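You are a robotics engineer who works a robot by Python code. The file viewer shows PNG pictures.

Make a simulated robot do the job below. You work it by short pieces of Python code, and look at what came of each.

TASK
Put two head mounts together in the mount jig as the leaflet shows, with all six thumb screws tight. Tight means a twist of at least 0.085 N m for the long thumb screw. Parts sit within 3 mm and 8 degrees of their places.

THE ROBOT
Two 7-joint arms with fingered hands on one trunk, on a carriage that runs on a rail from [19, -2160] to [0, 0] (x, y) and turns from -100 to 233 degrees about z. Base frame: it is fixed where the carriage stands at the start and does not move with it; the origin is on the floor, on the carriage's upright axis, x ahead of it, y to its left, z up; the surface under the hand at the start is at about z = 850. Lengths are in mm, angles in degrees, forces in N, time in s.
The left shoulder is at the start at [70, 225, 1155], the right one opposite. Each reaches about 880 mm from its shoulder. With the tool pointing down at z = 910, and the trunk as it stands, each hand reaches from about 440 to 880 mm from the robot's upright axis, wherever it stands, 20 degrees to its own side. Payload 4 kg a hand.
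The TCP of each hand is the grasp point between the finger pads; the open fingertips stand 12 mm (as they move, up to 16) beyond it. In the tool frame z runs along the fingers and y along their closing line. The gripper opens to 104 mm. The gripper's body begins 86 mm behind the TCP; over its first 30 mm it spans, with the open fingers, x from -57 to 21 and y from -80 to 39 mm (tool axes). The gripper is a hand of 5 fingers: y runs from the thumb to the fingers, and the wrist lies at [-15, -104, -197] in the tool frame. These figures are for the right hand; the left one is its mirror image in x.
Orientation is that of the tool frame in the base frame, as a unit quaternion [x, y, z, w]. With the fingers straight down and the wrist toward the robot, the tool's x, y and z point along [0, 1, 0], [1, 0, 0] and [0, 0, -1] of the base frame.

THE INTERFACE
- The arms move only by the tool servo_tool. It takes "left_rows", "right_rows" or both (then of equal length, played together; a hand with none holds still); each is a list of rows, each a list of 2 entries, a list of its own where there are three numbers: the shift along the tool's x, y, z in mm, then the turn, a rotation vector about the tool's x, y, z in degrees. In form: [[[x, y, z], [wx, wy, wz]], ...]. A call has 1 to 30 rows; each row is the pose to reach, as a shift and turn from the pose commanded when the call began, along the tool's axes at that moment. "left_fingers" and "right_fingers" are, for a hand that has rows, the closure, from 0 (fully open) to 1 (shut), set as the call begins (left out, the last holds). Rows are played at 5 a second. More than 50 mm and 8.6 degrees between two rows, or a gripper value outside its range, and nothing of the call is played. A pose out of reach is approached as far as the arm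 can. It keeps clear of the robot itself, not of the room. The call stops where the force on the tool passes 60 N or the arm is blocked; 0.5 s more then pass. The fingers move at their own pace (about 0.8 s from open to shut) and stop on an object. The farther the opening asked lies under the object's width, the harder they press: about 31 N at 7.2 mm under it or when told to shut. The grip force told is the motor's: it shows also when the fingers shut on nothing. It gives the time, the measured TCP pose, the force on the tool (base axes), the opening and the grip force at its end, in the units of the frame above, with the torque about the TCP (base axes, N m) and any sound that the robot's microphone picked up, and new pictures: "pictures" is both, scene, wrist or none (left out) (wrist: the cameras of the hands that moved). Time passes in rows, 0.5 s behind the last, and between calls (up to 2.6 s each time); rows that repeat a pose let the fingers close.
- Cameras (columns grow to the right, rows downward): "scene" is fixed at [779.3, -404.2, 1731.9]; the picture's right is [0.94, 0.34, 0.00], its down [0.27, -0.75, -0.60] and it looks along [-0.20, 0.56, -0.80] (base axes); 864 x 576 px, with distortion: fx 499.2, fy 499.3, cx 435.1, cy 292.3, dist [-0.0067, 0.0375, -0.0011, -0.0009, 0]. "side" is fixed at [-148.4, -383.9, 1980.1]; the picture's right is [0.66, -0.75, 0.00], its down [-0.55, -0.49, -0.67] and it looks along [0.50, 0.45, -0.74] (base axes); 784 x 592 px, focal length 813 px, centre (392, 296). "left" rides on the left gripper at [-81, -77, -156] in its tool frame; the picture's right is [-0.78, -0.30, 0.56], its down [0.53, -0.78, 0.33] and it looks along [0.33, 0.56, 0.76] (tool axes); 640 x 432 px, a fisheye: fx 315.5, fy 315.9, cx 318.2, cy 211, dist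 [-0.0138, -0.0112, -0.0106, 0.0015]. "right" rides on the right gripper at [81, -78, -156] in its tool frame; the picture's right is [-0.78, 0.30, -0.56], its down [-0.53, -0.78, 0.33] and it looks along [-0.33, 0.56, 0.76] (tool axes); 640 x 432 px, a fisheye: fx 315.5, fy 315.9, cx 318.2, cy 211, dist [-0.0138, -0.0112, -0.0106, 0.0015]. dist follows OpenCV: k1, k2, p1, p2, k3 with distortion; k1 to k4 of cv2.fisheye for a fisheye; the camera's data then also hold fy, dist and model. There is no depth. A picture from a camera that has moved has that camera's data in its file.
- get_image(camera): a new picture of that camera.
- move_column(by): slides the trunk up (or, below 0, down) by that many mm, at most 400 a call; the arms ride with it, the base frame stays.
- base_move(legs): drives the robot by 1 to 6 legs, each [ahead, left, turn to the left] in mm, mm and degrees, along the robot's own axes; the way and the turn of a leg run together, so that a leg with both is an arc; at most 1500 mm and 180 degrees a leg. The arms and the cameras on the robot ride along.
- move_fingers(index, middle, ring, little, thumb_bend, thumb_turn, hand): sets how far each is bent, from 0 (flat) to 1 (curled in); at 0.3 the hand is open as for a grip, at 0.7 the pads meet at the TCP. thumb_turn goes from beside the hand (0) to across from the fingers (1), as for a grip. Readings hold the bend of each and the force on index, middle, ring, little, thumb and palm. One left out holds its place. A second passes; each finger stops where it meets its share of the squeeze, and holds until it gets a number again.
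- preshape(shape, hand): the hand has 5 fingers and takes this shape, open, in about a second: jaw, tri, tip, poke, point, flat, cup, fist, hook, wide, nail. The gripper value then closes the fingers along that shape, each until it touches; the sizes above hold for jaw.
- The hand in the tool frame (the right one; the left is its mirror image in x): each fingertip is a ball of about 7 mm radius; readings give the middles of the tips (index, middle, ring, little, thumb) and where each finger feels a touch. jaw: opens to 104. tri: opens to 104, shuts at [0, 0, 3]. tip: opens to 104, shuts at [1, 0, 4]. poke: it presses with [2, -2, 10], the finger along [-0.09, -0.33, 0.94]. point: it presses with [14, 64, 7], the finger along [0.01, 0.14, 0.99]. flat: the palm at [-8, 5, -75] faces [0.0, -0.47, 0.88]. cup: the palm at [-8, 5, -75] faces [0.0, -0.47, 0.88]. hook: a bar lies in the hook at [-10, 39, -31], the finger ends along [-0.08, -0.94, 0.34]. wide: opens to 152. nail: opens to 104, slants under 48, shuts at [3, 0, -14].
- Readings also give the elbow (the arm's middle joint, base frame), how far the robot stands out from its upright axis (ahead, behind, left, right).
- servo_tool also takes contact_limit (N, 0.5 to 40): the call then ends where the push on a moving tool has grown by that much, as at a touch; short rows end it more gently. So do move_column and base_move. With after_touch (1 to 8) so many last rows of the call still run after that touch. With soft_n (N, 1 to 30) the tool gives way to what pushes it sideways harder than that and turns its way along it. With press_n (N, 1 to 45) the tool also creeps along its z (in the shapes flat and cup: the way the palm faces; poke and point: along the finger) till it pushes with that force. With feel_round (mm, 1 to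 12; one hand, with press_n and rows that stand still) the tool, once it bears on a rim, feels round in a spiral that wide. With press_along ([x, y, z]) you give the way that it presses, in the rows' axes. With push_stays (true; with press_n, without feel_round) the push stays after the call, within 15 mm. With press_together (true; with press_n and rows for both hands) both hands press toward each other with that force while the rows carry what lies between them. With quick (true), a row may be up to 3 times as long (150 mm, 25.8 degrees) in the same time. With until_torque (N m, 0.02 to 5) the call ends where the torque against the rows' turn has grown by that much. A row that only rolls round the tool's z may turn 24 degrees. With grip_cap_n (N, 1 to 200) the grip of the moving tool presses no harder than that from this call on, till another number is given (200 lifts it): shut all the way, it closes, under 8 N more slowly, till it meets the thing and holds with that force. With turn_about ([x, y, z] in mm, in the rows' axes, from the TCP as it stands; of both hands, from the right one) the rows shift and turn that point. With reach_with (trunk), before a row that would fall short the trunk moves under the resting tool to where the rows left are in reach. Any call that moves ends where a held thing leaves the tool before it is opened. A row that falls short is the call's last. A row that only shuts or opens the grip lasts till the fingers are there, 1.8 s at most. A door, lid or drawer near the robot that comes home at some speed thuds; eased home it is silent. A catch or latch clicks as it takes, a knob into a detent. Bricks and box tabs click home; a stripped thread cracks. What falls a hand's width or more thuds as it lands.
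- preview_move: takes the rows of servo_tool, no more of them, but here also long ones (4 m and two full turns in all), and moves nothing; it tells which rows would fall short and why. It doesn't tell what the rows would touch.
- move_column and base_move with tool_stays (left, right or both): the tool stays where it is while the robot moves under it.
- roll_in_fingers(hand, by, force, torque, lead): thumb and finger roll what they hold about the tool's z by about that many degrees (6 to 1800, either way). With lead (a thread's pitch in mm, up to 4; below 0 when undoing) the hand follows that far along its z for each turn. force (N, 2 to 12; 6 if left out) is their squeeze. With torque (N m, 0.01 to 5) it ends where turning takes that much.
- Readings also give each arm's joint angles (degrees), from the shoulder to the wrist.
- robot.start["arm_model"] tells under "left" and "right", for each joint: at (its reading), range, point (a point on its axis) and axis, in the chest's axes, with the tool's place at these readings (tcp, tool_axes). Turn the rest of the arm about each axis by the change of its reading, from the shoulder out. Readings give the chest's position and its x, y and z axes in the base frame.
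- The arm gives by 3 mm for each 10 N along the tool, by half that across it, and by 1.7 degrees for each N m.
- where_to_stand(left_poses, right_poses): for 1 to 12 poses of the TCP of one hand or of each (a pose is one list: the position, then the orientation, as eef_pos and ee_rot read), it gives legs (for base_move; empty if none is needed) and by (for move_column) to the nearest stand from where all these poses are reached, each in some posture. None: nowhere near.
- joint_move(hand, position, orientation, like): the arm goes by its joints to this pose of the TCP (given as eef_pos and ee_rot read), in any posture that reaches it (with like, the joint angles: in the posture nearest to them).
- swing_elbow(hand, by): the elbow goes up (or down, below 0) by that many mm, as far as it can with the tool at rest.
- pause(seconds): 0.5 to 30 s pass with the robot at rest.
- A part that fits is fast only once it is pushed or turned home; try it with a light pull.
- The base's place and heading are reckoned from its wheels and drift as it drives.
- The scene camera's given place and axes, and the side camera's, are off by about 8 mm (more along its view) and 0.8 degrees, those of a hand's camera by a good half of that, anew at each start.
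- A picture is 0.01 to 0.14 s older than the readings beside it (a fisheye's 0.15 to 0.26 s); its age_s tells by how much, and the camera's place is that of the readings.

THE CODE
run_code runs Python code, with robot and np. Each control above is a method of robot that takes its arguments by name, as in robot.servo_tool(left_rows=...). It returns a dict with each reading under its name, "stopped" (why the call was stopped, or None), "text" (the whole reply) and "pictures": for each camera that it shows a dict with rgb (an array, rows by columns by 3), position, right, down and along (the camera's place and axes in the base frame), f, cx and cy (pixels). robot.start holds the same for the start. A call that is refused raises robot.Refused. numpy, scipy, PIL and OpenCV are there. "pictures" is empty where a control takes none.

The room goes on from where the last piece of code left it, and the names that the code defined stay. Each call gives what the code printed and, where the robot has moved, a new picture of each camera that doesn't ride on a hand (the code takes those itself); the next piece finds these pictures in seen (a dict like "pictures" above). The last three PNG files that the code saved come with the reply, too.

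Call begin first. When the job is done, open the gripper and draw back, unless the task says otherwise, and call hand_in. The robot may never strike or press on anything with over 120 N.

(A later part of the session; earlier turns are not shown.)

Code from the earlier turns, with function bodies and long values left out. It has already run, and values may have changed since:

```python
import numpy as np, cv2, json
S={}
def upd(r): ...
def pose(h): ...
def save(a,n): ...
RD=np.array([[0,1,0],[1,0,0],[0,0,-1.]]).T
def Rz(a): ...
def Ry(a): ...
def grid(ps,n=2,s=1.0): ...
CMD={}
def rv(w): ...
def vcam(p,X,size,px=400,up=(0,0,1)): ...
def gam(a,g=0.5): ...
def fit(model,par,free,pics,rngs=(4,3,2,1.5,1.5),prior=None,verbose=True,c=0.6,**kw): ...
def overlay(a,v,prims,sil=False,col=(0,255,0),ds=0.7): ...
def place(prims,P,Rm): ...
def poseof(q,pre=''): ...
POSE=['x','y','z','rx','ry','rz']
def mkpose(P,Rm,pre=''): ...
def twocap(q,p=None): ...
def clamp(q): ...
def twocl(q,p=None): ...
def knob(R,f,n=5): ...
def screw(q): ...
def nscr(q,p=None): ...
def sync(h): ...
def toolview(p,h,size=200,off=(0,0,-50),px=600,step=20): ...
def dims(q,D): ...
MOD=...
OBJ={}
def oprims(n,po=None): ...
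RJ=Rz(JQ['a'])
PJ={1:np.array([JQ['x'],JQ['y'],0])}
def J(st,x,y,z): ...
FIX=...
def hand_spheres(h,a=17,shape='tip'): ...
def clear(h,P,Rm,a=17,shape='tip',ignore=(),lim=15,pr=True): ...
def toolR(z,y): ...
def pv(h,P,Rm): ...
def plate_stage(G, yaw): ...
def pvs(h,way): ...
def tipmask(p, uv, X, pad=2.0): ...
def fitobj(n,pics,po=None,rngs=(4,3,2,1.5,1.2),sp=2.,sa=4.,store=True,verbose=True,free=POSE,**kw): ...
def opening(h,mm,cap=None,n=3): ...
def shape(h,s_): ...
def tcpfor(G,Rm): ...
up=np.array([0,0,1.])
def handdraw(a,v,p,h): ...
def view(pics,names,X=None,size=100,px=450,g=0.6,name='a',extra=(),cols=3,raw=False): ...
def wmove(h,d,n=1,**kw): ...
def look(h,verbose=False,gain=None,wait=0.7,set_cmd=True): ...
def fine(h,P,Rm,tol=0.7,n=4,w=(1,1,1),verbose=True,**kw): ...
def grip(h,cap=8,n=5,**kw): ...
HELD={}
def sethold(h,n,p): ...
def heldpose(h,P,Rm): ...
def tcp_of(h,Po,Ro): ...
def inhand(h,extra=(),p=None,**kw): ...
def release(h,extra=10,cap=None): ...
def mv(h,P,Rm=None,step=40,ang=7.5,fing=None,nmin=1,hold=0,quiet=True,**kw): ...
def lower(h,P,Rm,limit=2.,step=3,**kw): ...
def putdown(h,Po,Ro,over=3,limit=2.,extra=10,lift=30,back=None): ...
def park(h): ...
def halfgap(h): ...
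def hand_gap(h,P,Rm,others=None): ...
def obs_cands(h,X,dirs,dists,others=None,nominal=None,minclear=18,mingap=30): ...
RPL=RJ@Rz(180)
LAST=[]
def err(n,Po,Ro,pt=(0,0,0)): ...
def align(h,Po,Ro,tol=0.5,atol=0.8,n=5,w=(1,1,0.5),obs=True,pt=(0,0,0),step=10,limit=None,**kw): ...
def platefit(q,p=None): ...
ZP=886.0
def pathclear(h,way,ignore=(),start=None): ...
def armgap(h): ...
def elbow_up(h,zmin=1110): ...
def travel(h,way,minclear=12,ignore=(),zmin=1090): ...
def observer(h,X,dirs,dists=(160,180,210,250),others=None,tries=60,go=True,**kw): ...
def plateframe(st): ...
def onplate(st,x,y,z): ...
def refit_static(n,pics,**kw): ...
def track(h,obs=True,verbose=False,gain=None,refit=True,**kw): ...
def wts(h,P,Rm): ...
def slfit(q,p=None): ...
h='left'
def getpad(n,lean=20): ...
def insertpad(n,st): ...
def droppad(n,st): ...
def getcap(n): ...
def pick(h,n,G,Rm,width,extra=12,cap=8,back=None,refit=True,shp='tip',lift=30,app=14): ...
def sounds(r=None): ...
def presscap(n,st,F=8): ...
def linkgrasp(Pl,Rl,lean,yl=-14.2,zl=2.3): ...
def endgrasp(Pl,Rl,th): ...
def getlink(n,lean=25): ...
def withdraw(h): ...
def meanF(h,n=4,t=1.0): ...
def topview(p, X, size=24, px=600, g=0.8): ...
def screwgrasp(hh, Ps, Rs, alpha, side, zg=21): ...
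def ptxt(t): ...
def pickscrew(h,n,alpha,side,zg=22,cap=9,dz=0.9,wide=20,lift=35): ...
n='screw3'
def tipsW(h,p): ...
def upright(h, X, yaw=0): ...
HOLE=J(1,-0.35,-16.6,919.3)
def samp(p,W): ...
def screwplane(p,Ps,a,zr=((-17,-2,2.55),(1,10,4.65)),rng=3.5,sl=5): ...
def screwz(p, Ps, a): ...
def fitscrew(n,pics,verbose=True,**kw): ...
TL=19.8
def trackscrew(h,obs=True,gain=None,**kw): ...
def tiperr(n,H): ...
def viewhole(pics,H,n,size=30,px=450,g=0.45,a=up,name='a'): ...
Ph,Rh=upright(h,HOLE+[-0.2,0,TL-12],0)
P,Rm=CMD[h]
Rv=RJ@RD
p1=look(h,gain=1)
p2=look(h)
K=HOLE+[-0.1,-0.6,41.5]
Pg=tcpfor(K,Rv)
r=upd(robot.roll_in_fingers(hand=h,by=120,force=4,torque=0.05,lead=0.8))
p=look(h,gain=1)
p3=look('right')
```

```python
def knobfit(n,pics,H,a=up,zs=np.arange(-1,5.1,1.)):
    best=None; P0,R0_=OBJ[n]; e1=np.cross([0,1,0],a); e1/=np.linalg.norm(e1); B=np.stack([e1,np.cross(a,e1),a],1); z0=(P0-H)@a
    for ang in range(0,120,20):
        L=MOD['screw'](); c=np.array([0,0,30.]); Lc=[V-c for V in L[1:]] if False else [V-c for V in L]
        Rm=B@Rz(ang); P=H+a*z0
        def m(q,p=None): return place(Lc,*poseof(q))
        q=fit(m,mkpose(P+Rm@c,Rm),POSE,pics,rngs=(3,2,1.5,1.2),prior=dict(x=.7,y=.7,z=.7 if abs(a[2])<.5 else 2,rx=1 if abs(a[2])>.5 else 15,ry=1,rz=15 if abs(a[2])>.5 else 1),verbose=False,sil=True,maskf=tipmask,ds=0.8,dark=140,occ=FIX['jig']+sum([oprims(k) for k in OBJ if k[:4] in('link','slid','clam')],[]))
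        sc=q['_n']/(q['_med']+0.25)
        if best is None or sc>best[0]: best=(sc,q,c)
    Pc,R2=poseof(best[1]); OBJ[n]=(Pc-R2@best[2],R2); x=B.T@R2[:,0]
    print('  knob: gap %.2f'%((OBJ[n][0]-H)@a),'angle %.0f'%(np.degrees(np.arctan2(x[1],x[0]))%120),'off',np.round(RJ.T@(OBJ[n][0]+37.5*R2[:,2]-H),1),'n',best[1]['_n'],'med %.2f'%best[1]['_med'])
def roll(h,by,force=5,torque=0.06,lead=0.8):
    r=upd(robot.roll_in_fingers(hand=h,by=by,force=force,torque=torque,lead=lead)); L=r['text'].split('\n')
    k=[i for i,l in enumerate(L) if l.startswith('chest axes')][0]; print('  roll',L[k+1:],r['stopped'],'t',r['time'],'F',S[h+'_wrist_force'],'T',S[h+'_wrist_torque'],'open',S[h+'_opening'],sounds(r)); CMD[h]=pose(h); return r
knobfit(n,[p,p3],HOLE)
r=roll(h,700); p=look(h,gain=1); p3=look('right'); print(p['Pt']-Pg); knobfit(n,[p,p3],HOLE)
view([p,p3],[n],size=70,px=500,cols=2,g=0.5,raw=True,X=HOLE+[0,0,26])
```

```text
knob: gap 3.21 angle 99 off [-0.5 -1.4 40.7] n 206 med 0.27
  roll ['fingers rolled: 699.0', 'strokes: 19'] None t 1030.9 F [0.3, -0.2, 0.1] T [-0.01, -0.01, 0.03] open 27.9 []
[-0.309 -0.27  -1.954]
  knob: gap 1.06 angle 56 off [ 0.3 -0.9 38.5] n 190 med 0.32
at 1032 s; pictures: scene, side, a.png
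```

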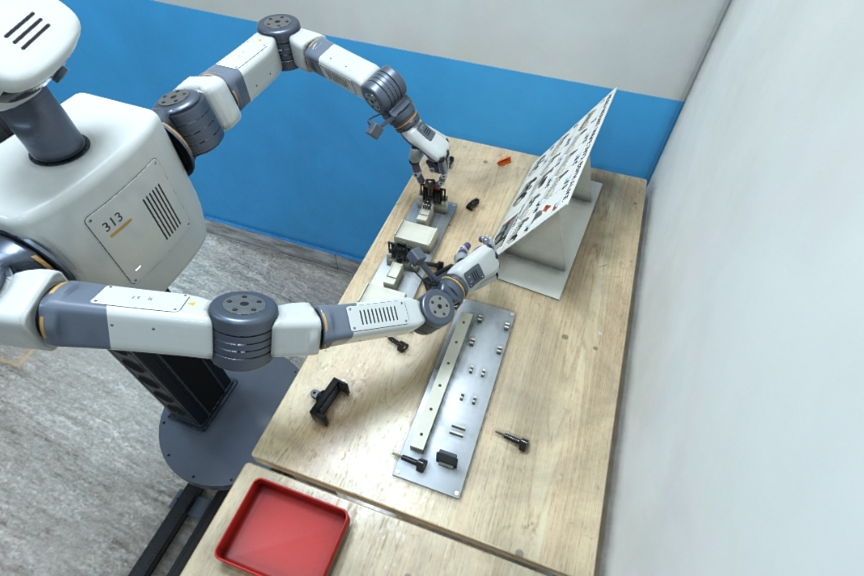

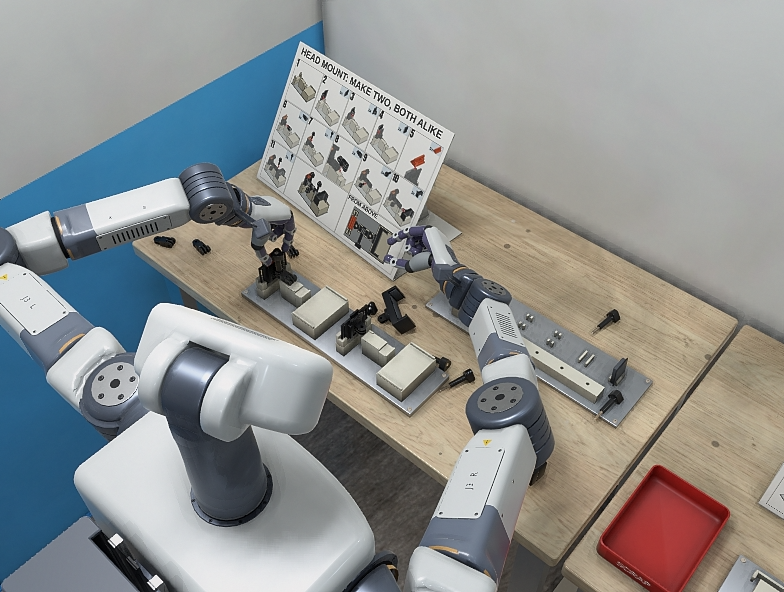

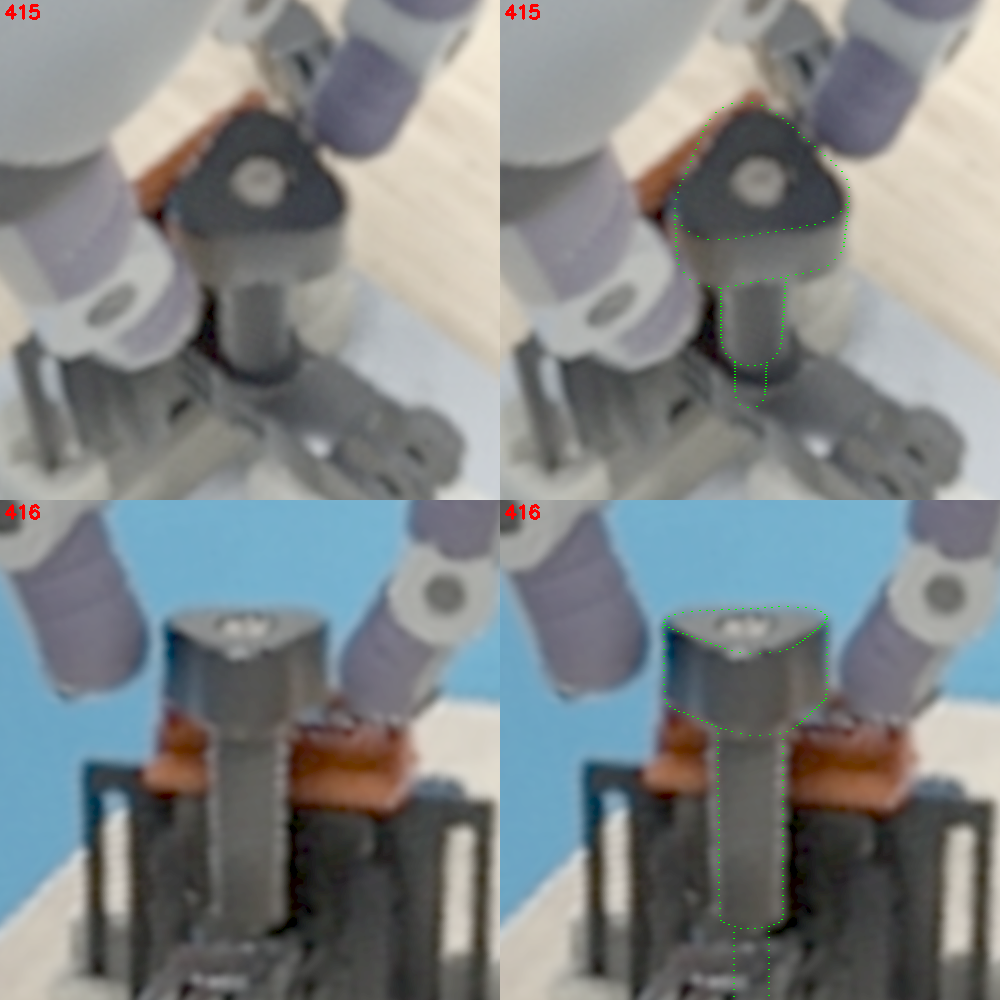

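```python
r=roll(h,700,force=6,torque=0.06); p=look(h,gain=1); p3=look('right'); print(p['Pt']-Pg); knobfit(n,[p,p3],HOLE)
view([p,p3],[n],size=70,px=500,cols=2,g=0.5,raw=True,X=HOLE+[0,0,26])
```

```text
roll ['fingers rolled: 315.0', 'strokes: 8', 'stopped: the twist at the wrist rose to the torque asked for'] the twist at the wrist rose to the torque asked for t 1051.0 F [-0.4, 0.6, -0.7] T [0.02, -0.01, -0.01] open 19.8 []
[-0.01  -0.431 -2.649]
  knob: gap 0.00 angle 54 off [ 0.7 -0.3 37.5] n 170 med 0.30
at 1053 s; pictures: scene, side, a.png
```

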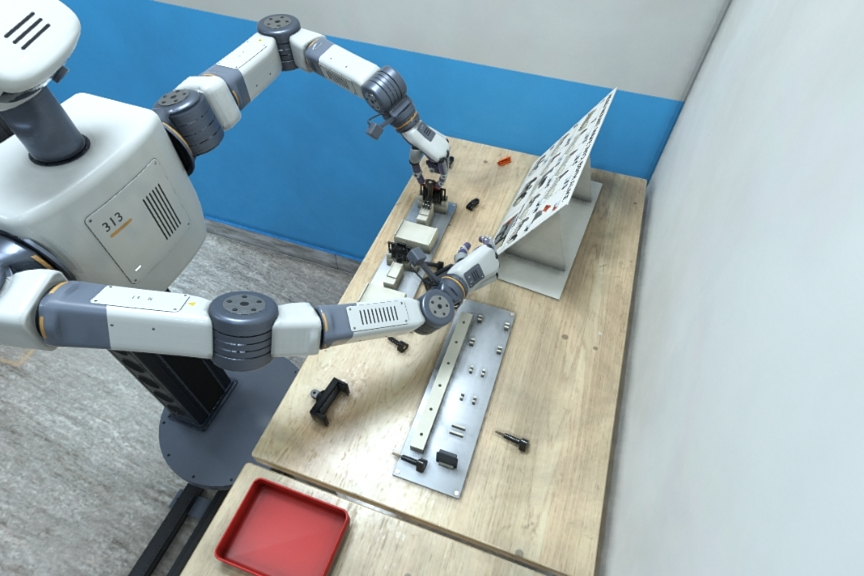

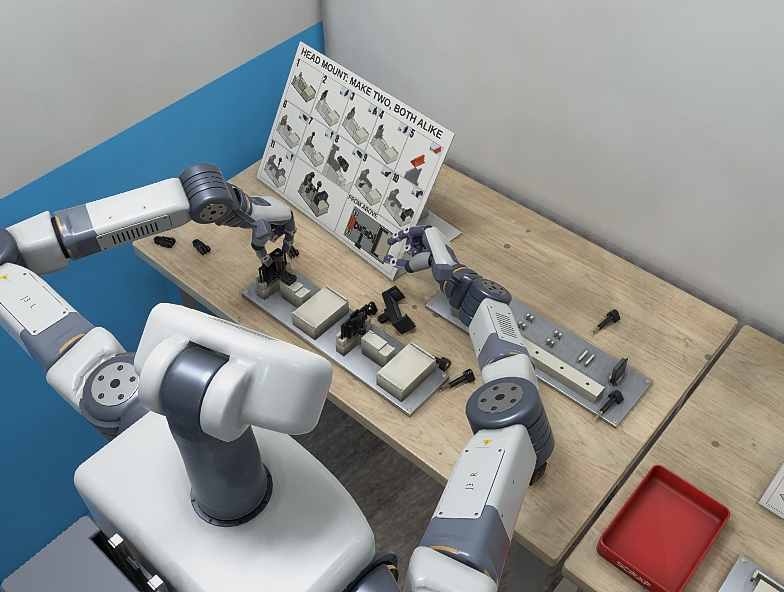

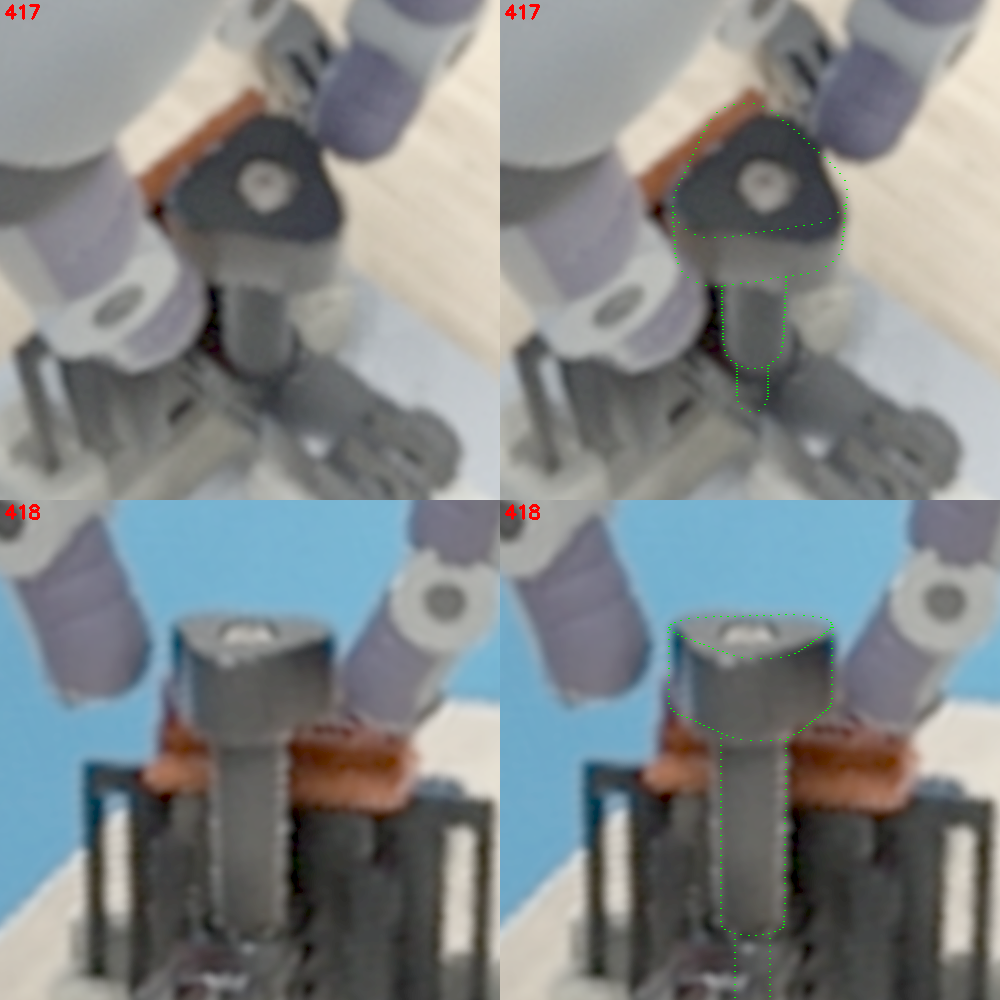

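```python
pa=p
r=roll(h,180,force=10,torque=0.13); p=look(h,gain=1); p3=look('right'); print(p['Pt']-Pg); knobfit(n,[p,p3],HOLE)
K=HOLE+[0,0,43.2]
save(grid([topview(pa,K,40,450,0.5),topview(p,K,40,450,0.5),gam(vcam(p3,HOLE+[0,0,22],70,450)['rgb'],0.5),gam(vcam(p,HOLE+[0,-10,0],70,450)['rgb'],0.5)],2),'a')
```

```text
roll ['fingers rolled: 181.0', 'strokes: 7'] None t 1069.2 F [-0.3, 0.7, 0.1] T [-0.01, -0.02, 0.0] open 30.6 []
[-0.281 -0.196 -3.042]
  knob: gap 0.17 angle 52 off [ 0.5 -0.  37.7] n 168 med 0.22
at 1071 s; pictures: scene, side, a.png
```

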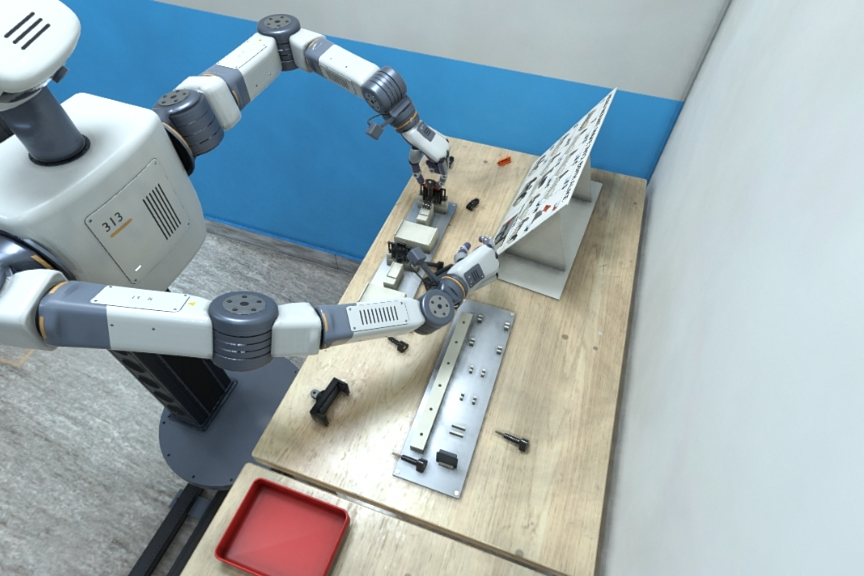

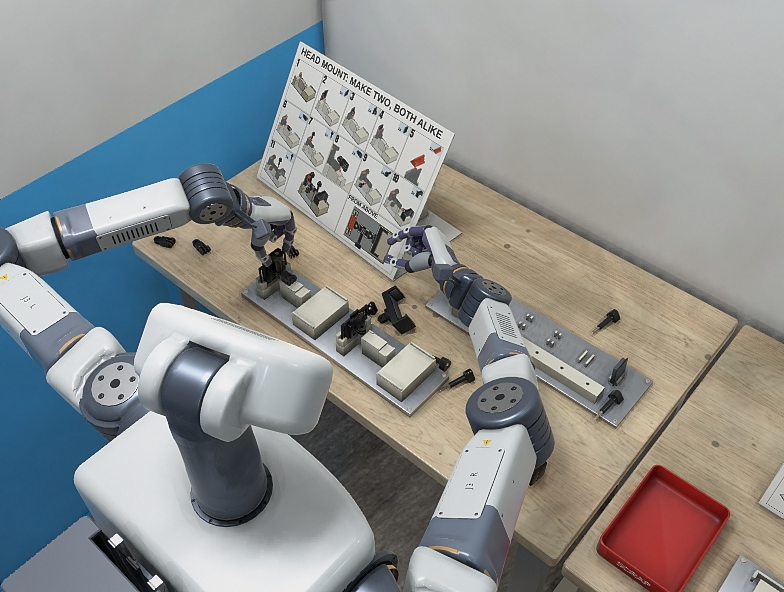

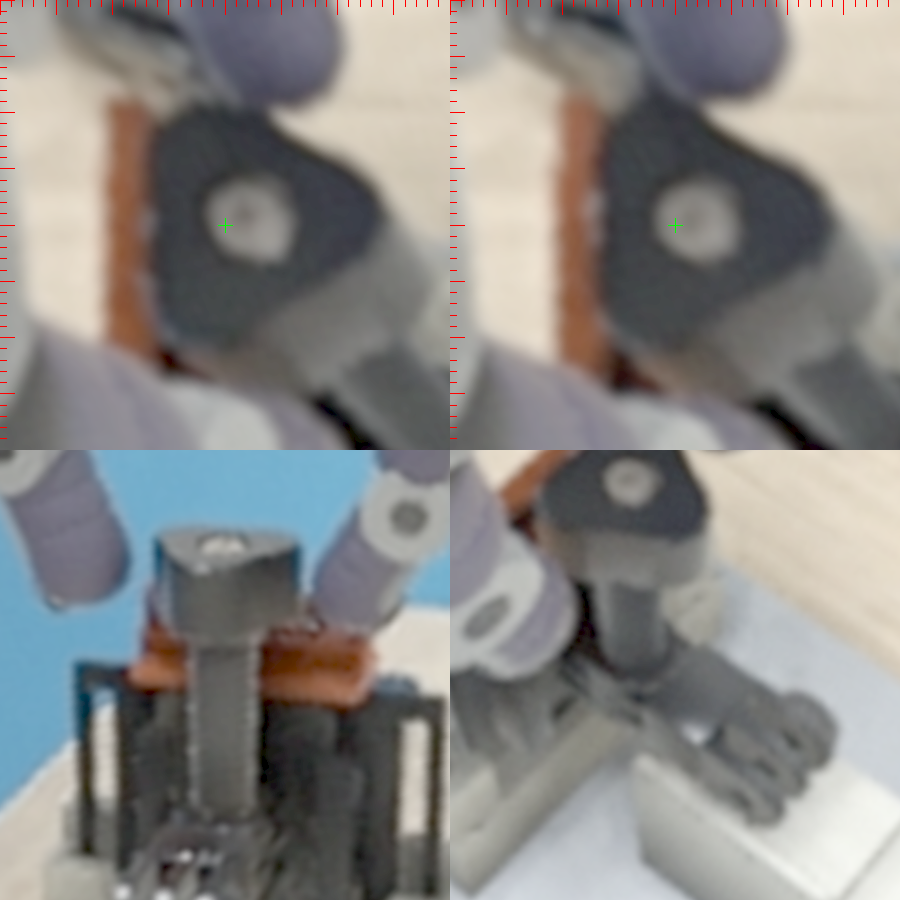

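```python
def meanT(h,k=5):
    T=[];F=[]
    for i in range(k): upd(robot.pause(seconds=0.5)); T.append(S[h+'_wrist_torque']); F.append(S[h+'_wrist_force'])
    return np.mean(T,0),np.mean(F,0)
def tighten(h,a,target=0.135,cap=20,step=3,maxang=45,k=4,verbose=True):
    # a: direction from tip to knob ; clockwise seen from the knob
    grip(h,cap,n=6); look(h,gain=1); T0,F0=meanT(h,6); P0,R0_=CMD[h]; print('  base T',np.round(T0,3),'F',np.round(F0,1)); ang=0; t=0
    while ang<maxang:
        ang+=step; r=mv(h,P0,rv(-np.array(a)*ang)@R0_,nmin=2); T,F=meanT(h,k); t=T@a
        if t>target-0.02: T2,F2=meanT(h,6); T=(T*k+T2*6)/(k+6); t=T@a
        if verbose: print('  ang',ang,'twist %.3f'%t,'T',np.round(T,2),'F',np.round(F,1),'ff',S[h+'_finger forces'][0],S[h+'_finger forces'][4],sounds(r))
        if t>=target or r['stopped']: break
    return t,ang
opening(h,32); K=HOLE+[0.4,-0.4,38.0]; Rg=Rz(14)@Rv; fine(h,tcpfor(K,Rg),Rg,tol=0.6,n=3,contact_limit=3); pa=look(h)
t,ang=tighten(h,up,maxang=30); pb=look(h)
K=HOLE+[0,0,43.2]; save(grid([topview(pa,K,40,450,0.5),topview(pb,K,40,450,0.5)],2),'a')
```

```text
fine 1 e [-0.17  0.25  0.02] ea [-0.11 -0.2   0.2 ] nm 525
  grip open 20.0 force 20.0 ff [17.3, 0.0, 0.0, 0.1, 16.7, 0.0] F [1.1, 0.7, -0.4] tips [-0.9 16.7  3.5] [ -0.8 -13.4   1.9] None
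  base T [-0.005  0.017  0.015] F [ 0.1 -0.2  0.2]
  ang 3 twist 0.080 T [0.01 0.   0.08] F [-0.2  0.4  0.3] ff 17.1 17.4 []
  ang 6 twist 0.102 T [0.01 0.02 0.1 ] F [0.  0.4 0.5] ff 17.2 18.0 []
  ang 9 twist 0.145 T [0.01 0.01 0.15] F [-0.6  0.2 -0.2] ff 16.6 18.2 []
at 1092 s; pictures: scene, side, a.png
```

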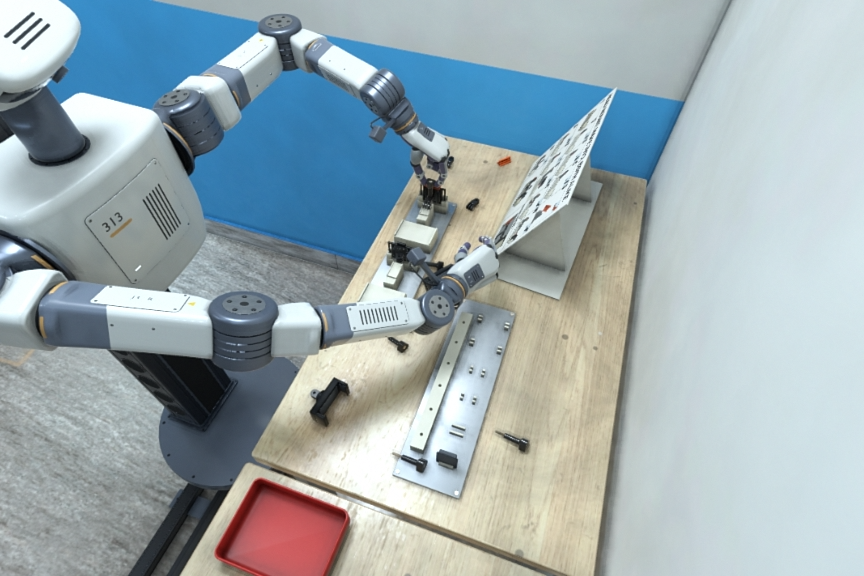

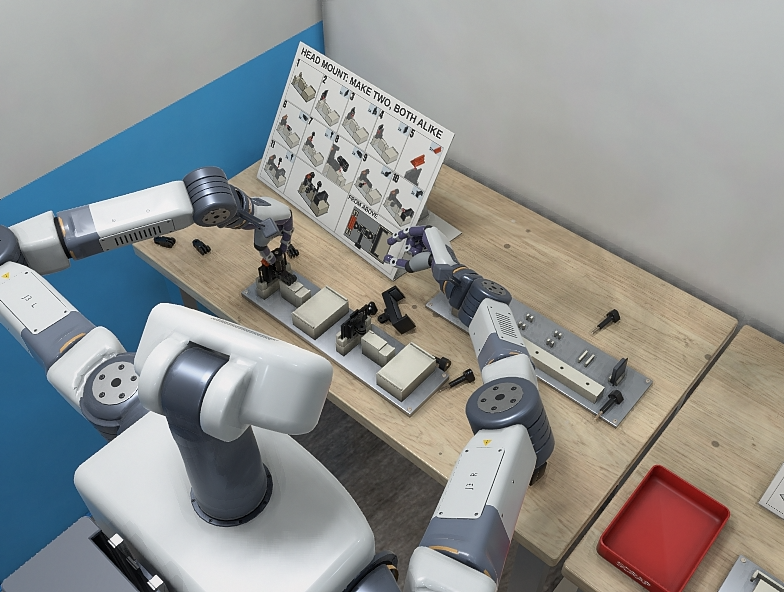

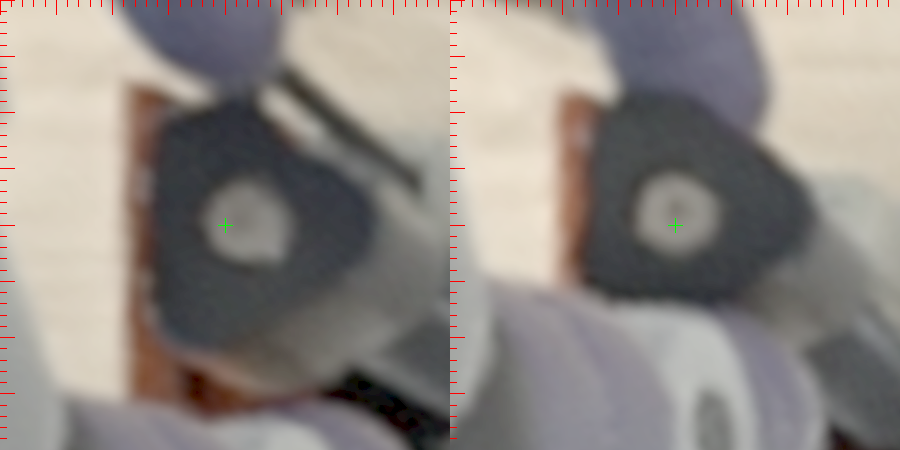

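```python
opening(h,24,cap=8,n=3); opening(h,36); print(sounds()); wmove(h,[0,0,35],3); p1=look(h,gain=1); p3=look('right')
withdraw('right')
OBJ[n]=(HOLE+[0.3,-0.3,0],OBJ[n][1])
way=observer(h,J(1,0,-35,915),[[0,-0.25,1],[0,-0.35,1]],dists=(170,190,220)); p2=look(h)
fitobj('link0',[p1,p2,p3],sp=.7,sa=1.5,occ=FIX['jig']+oprims(n)); print(err('link0',J(1,0,-17,911.5),RJ), RJ.T@(OBJ['link0'][0]-28*OBJ['link0'][1][:,1]-PJ[1]))
view([p2,p3],['link0'],X=J(1,0,-30,915),size=70,px=500,cols=2,g=0.45,raw=True)
```

```text
[]
  observer left try 0 dist 170 P [549. 515. 949.] z [-0.05  0.29 -0.96] y [ 0.99  0.12 -0.02] gap 596
  elbow [148.2, 558.2, 1157.3] (129, 'screw3')
  fit link0 n 358 med 0.24 d [ 0.17 -0.84  0.34] da [ 1.3 -0.9  0.9] sd [0.07 0.12 0.25 0.94 0.56 0.25]
(array([-0.396, -0.197,  0.308]), array([0.36 , 0.061, 0.875])) [  0.031 -45.193 911.632]
at 1108 s; pictures: scene, side, a.png
```

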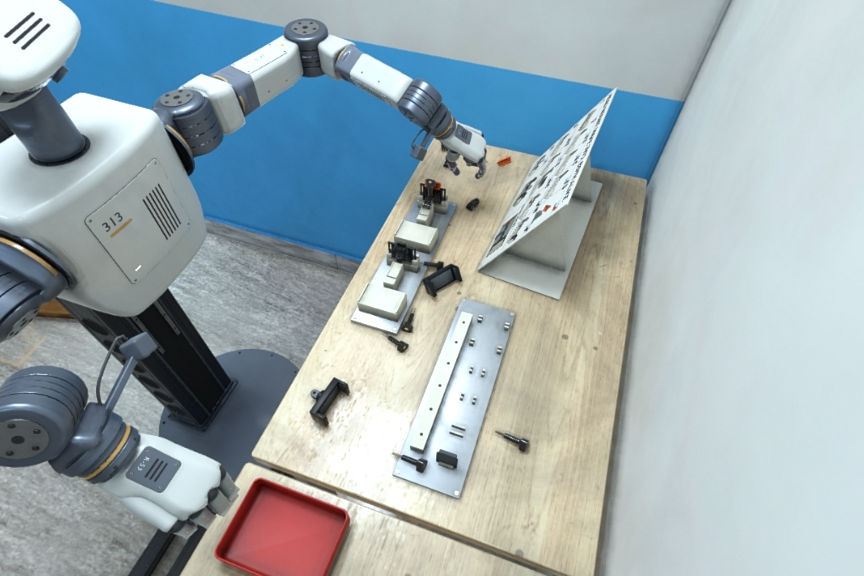

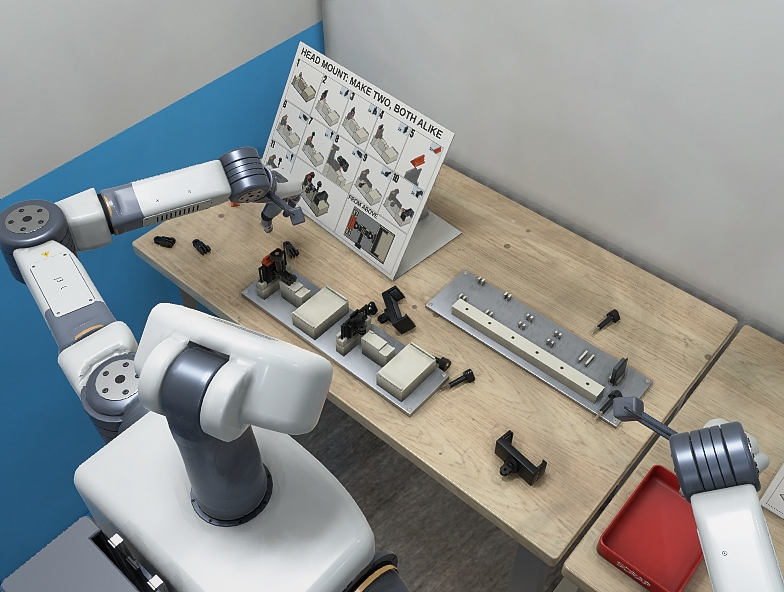

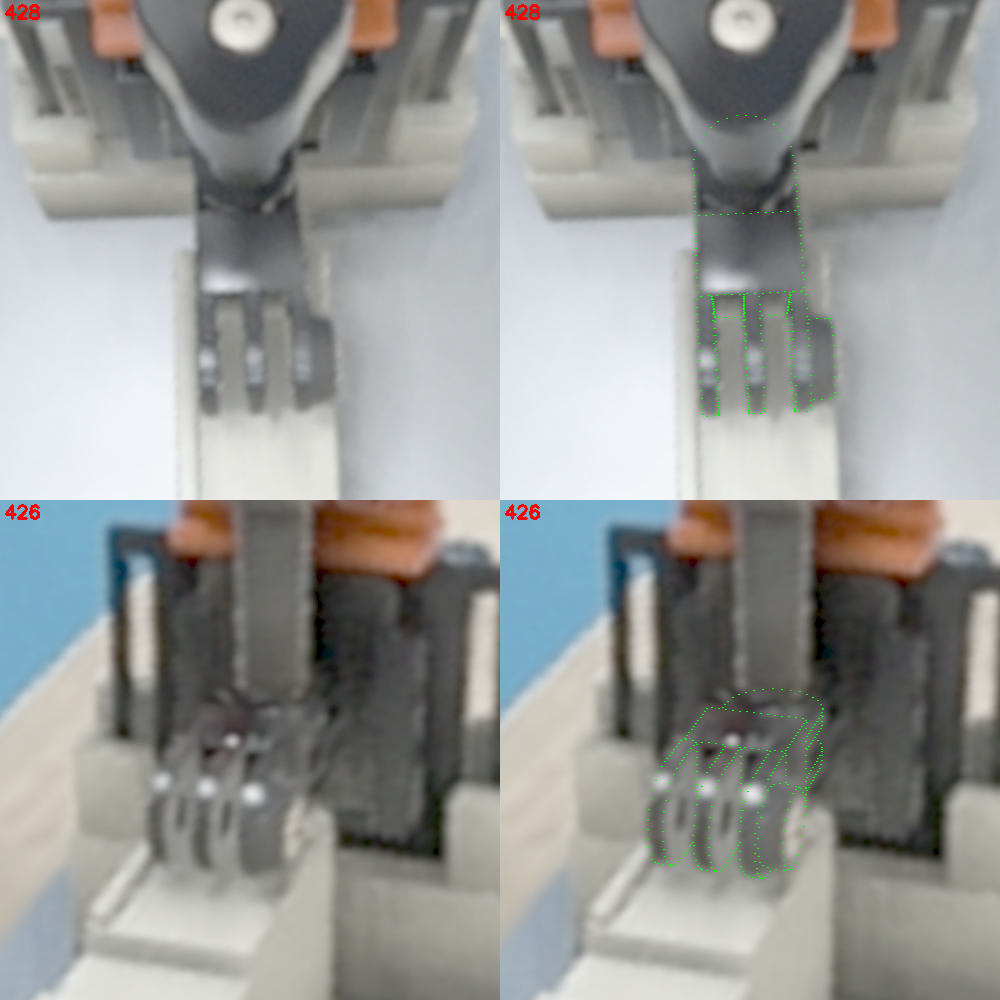

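```python
wmove(h,[-20,-20,100]); mv(h,[540,380,1060],RD); look(h,gain=1)
Pd,Rd=OBJ['padB']; G=Pd+Rd@[0,3.8,35.5]; Rm=toolR(Ry(-20)@-Rd[:,2],-Rd[:,1]); Pg=tcpfor(G,Rm); clear(h,Pg,Rm,18,ignore=['padB'],lim=20); print(pvs(h,[([600,100,1040],Rz(-70)@RD),(Pg+60*up,Rm),(Pg,Rm)]), hand_gap(h,Pg,Rm))
p=getpad('padB'); view([p],['padB'],size=80,px=500,cols=2,g=0.5,raw=True)
```

```text
clear [(16.7, 'rack', 'thumbtip')]
ok 248.1023135477319
  at [ 717. -123.  956.] elbow [405.8, 183.8, 1129.2] clear (99,) arm (122, 'plateA')
  clear []
  fine 3 e [-0.35  0.56  0.22] ea [ 0.08 -0.27 -0.19] nm 719
  fit padB n 324 med 0.27 d [-0.04 -0.08 -0.  ] da [ 0.   0.  -0.1] sd [0.13 0.07 0.24]
  at grasp e [ 1.15  0.15 -0.24]
  fine 1 e [ 0.36 -0.02 -0.16] ea [ 0.07 -0.23 -0.19] nm 654
  grip open 5.9 force 7.4 ff [6.6, 0.0, 0.0, 0.1, 5.7, 0.0] F [-0.3, -0.9, 0.5] tips [-1.4  7.8  4.5] [  0.4 -11.6   3.6] None
  fit padB n 118 med 0.14 d [ 0.14  0.58 -0.46] da [ 1.9 -0.2 -0.3] sd [0.55 0.46 0.64 0.53 0.91 0.5 ]
  open 5.9 [6.3, 0.0, 0.0, 0.0, 6.3, 0.1]
at 1131 s; pictures: scene, side, a.png
```

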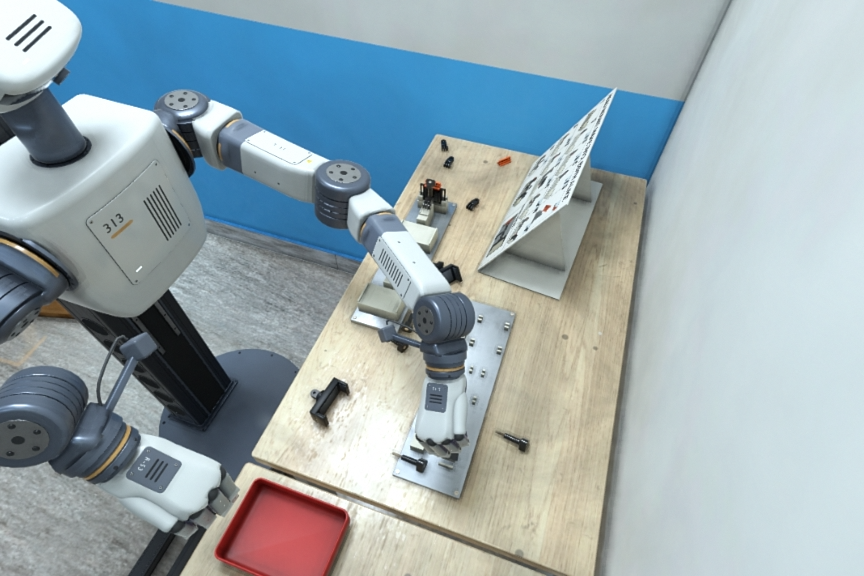

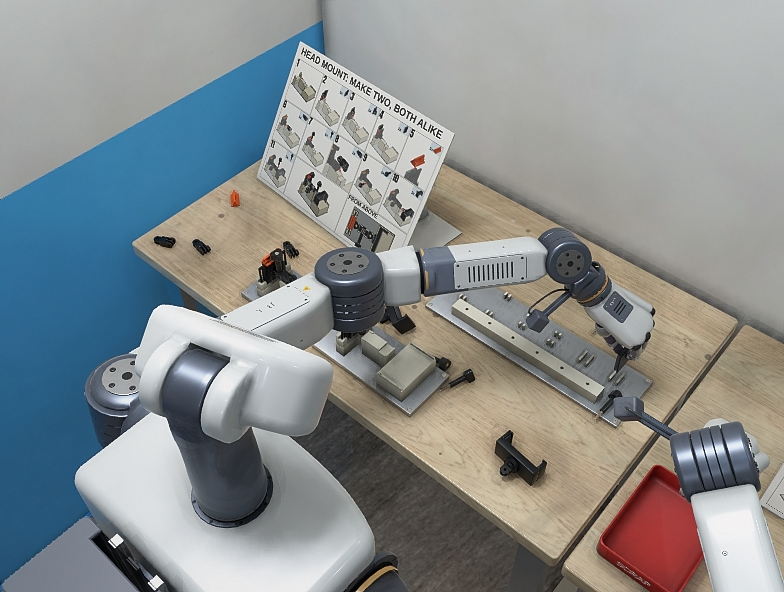

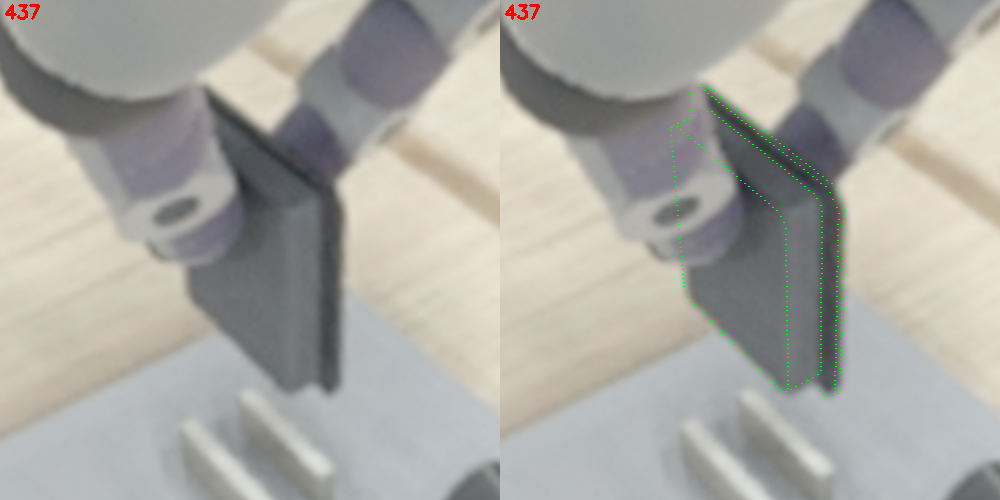

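```python
Ph,Rh=tcp_of(h,*onplate(2,0,3.5,66)); Plow,_=tcp_of(h,*onplate(2,0,1.6,30))
travel(h,[(CMD[h][0]*[1,1,0]+[0,0,1030],CMD[h][1]),(Ph*[1,1,0]+[0,0,1040],Rh),(Ph+[0,0,8],Rh)],ignore=['padB']); look(h,gain=1)
X=onplate(2,0,0,50)[0]
way=observer('right',X,[[0.75,-0.6,0.4],[0.6,-0.8,0.4],[-0.35,-1,0.45],[-0.25,-1,0.6]],dists=(180,210,250),others=[CMD[h],(Plow,Rh)],tries=100)
track(h,verbose=True); refit_static('plateA',LAST); print(err('plateA',J(2,0,0,ZP),RPL),err('padB',*onplate(2,0,3.5,66)))
view(LAST,['padB','plateA'],size=120,px=500,cols=2,g=0.5,raw=True,X=X)
```

```text
[resync] err 6.1 mm 0.3 deg pos [ 478.4  256.8 1040.2] F [0.3, 0.4, -0.8] T [-0.03, 0.0, -0.02] 
  at [482. 262. 999.] elbow [167.6, 550.0, 1152.4] clear (99,) arm (160, 'screw3')
  observer right try 0 dist 180 P [591. 187. 940.] z [ 0.26  0.61 -0.75] y [0.63 0.49 0.61] gap 93
  elbow [365.5, -291.4, 1011.3] (58, 'tray')
  fit padB n 240 med 0.20 d [-0.45  0.79  1.05] da [ 1.7 -0.8  1.9] sd [0.06 0.1  0.1  0.4  0.27 0.38]
  fit plateA n 606 med 0.35 d [-0.33 -0.08 -0.15] da [-0.1  0.1 -0.6] sd [0.05 0.08 0.08 0.18 0.17 0.18]
(array([ 0.259,  0.342, -0.345]), array([ 2.547, -0.19 , -0.532])) (array([2.47 , 4.008, 8.314]), array([ 1.975, -0.554,  2.852]))
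at 1145 s; pictures: scene, side, a.png
```

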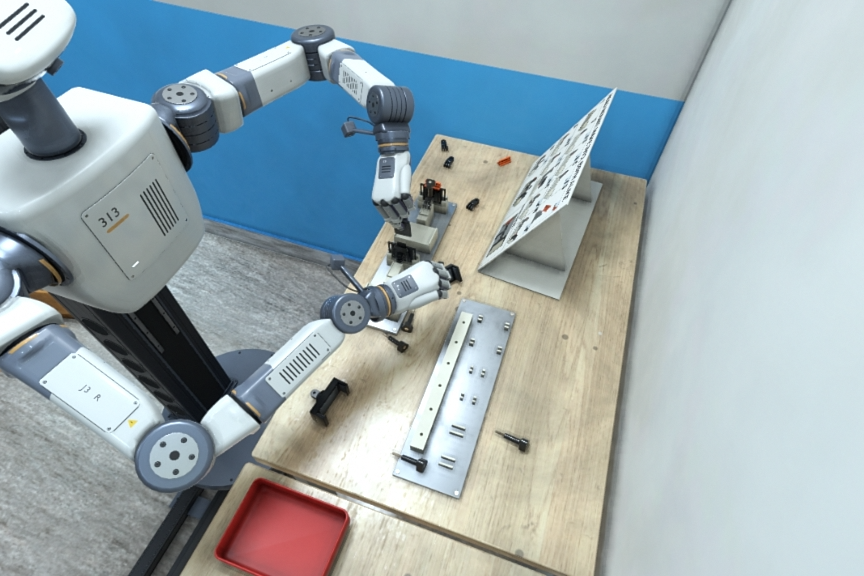

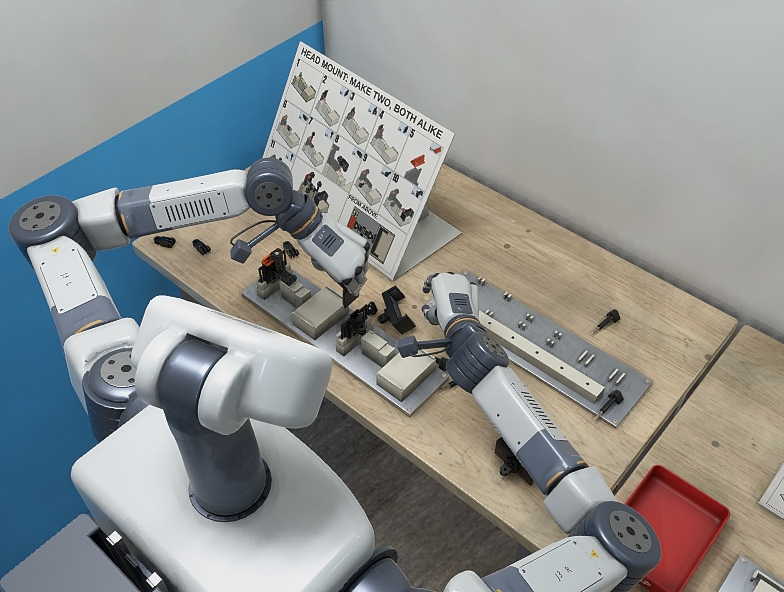

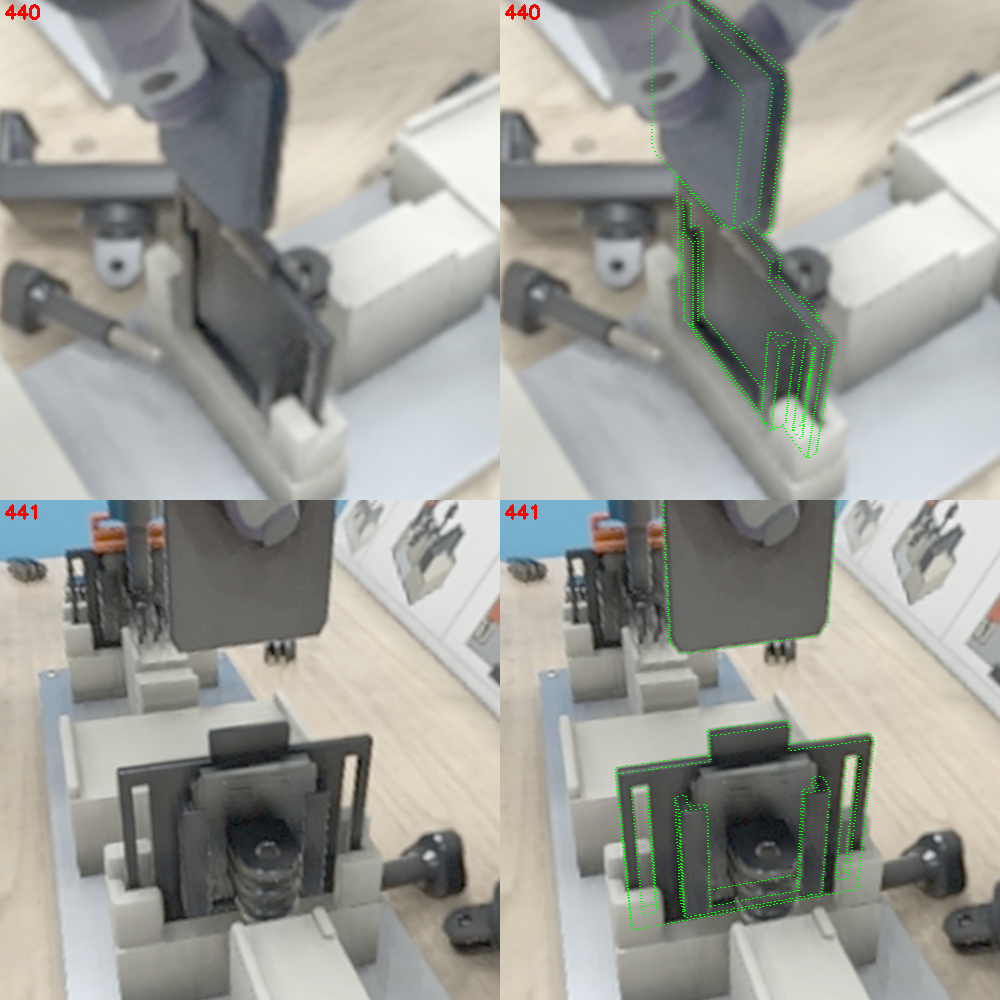

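```python
insertpad('padB',2); print(armgap('right'),S['right_elbow'])
```

```text
align 0 e [0.89 0.95 0.41] ea [ 0.7 -0.2 -0.2] F [-0.3, -0.1, -0.8]
  align 1 e [0.31 1.33 0.31] ea [ 0.3  0.  -0.3] F [0.1, -0.1, 0.6]
  align 0 e [-0.16  1.31 -0.55] ea [0.1 0.2 0.2] F [0.1, -0.3, -0.6]
  align 0 e [ 0.11 -0.66 -0.16] ea [-0.4  0.  -0.3] F [0.1, 0.8, -0.4]
  align 1 e [ 0.26  0.02 -0.29] ea [-0.   0.1  0. ] F [0.9, 0.5, -0.6]
  align 0 e [-0.38  0.05  0.32] ea [-0.   0.1  0. ] F [0.3, 0.4, 0.3]
  align 0 e [0.05 0.28 0.11] ea [ 0.1 -0.   0. ] F [0.0, 1.7, 0.1]
(58, 'tray') [365.5, -291.4, 1011.3]
at 1159 s; pictures: scene, side, a.png
```

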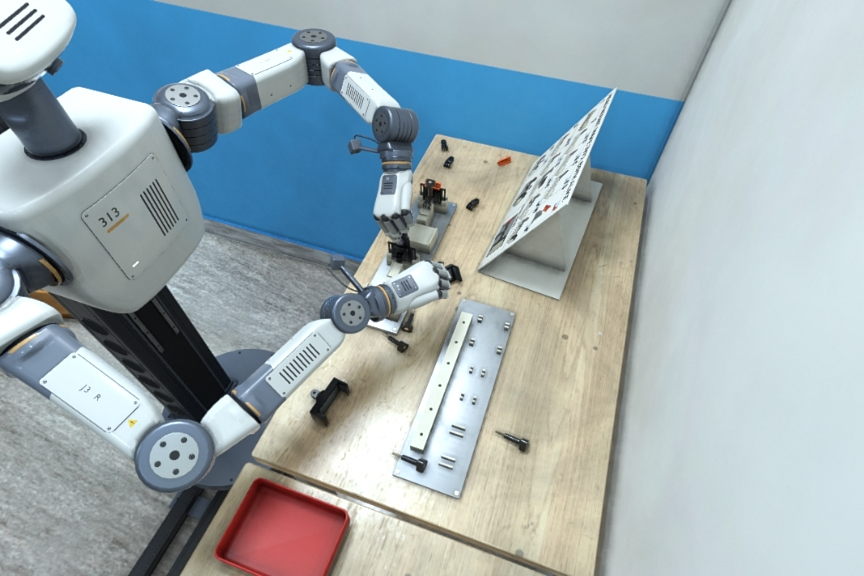

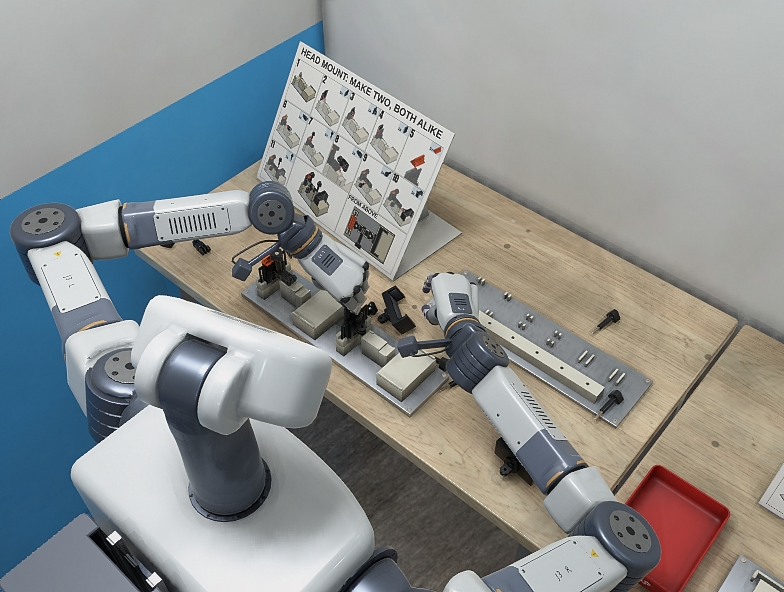

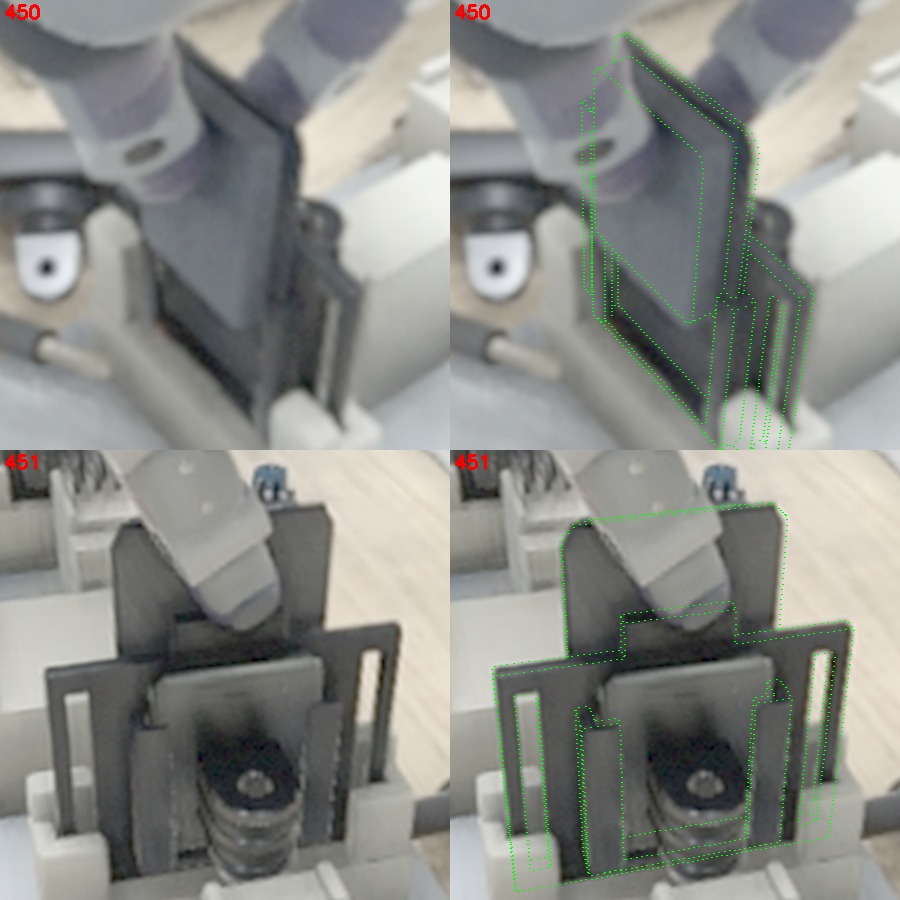

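```python
print(meanF(h,4,0.5))
p=LAST[0]
X=onplate(2,-18,3,38)[0]
v=vcam(p,X,36,600); a=gam(v['rgb'],0.4); b=overlay(a,v,oprims('padB')+oprims('plateA'),ds=0.7)
save(grid([a,b],2),'a')
```

```text
(array([0.225, 0.975, 0.15 ]), array([0.356, 0.426, 0.112]))
at 1161 s; pictures: scene, side, a.png
```

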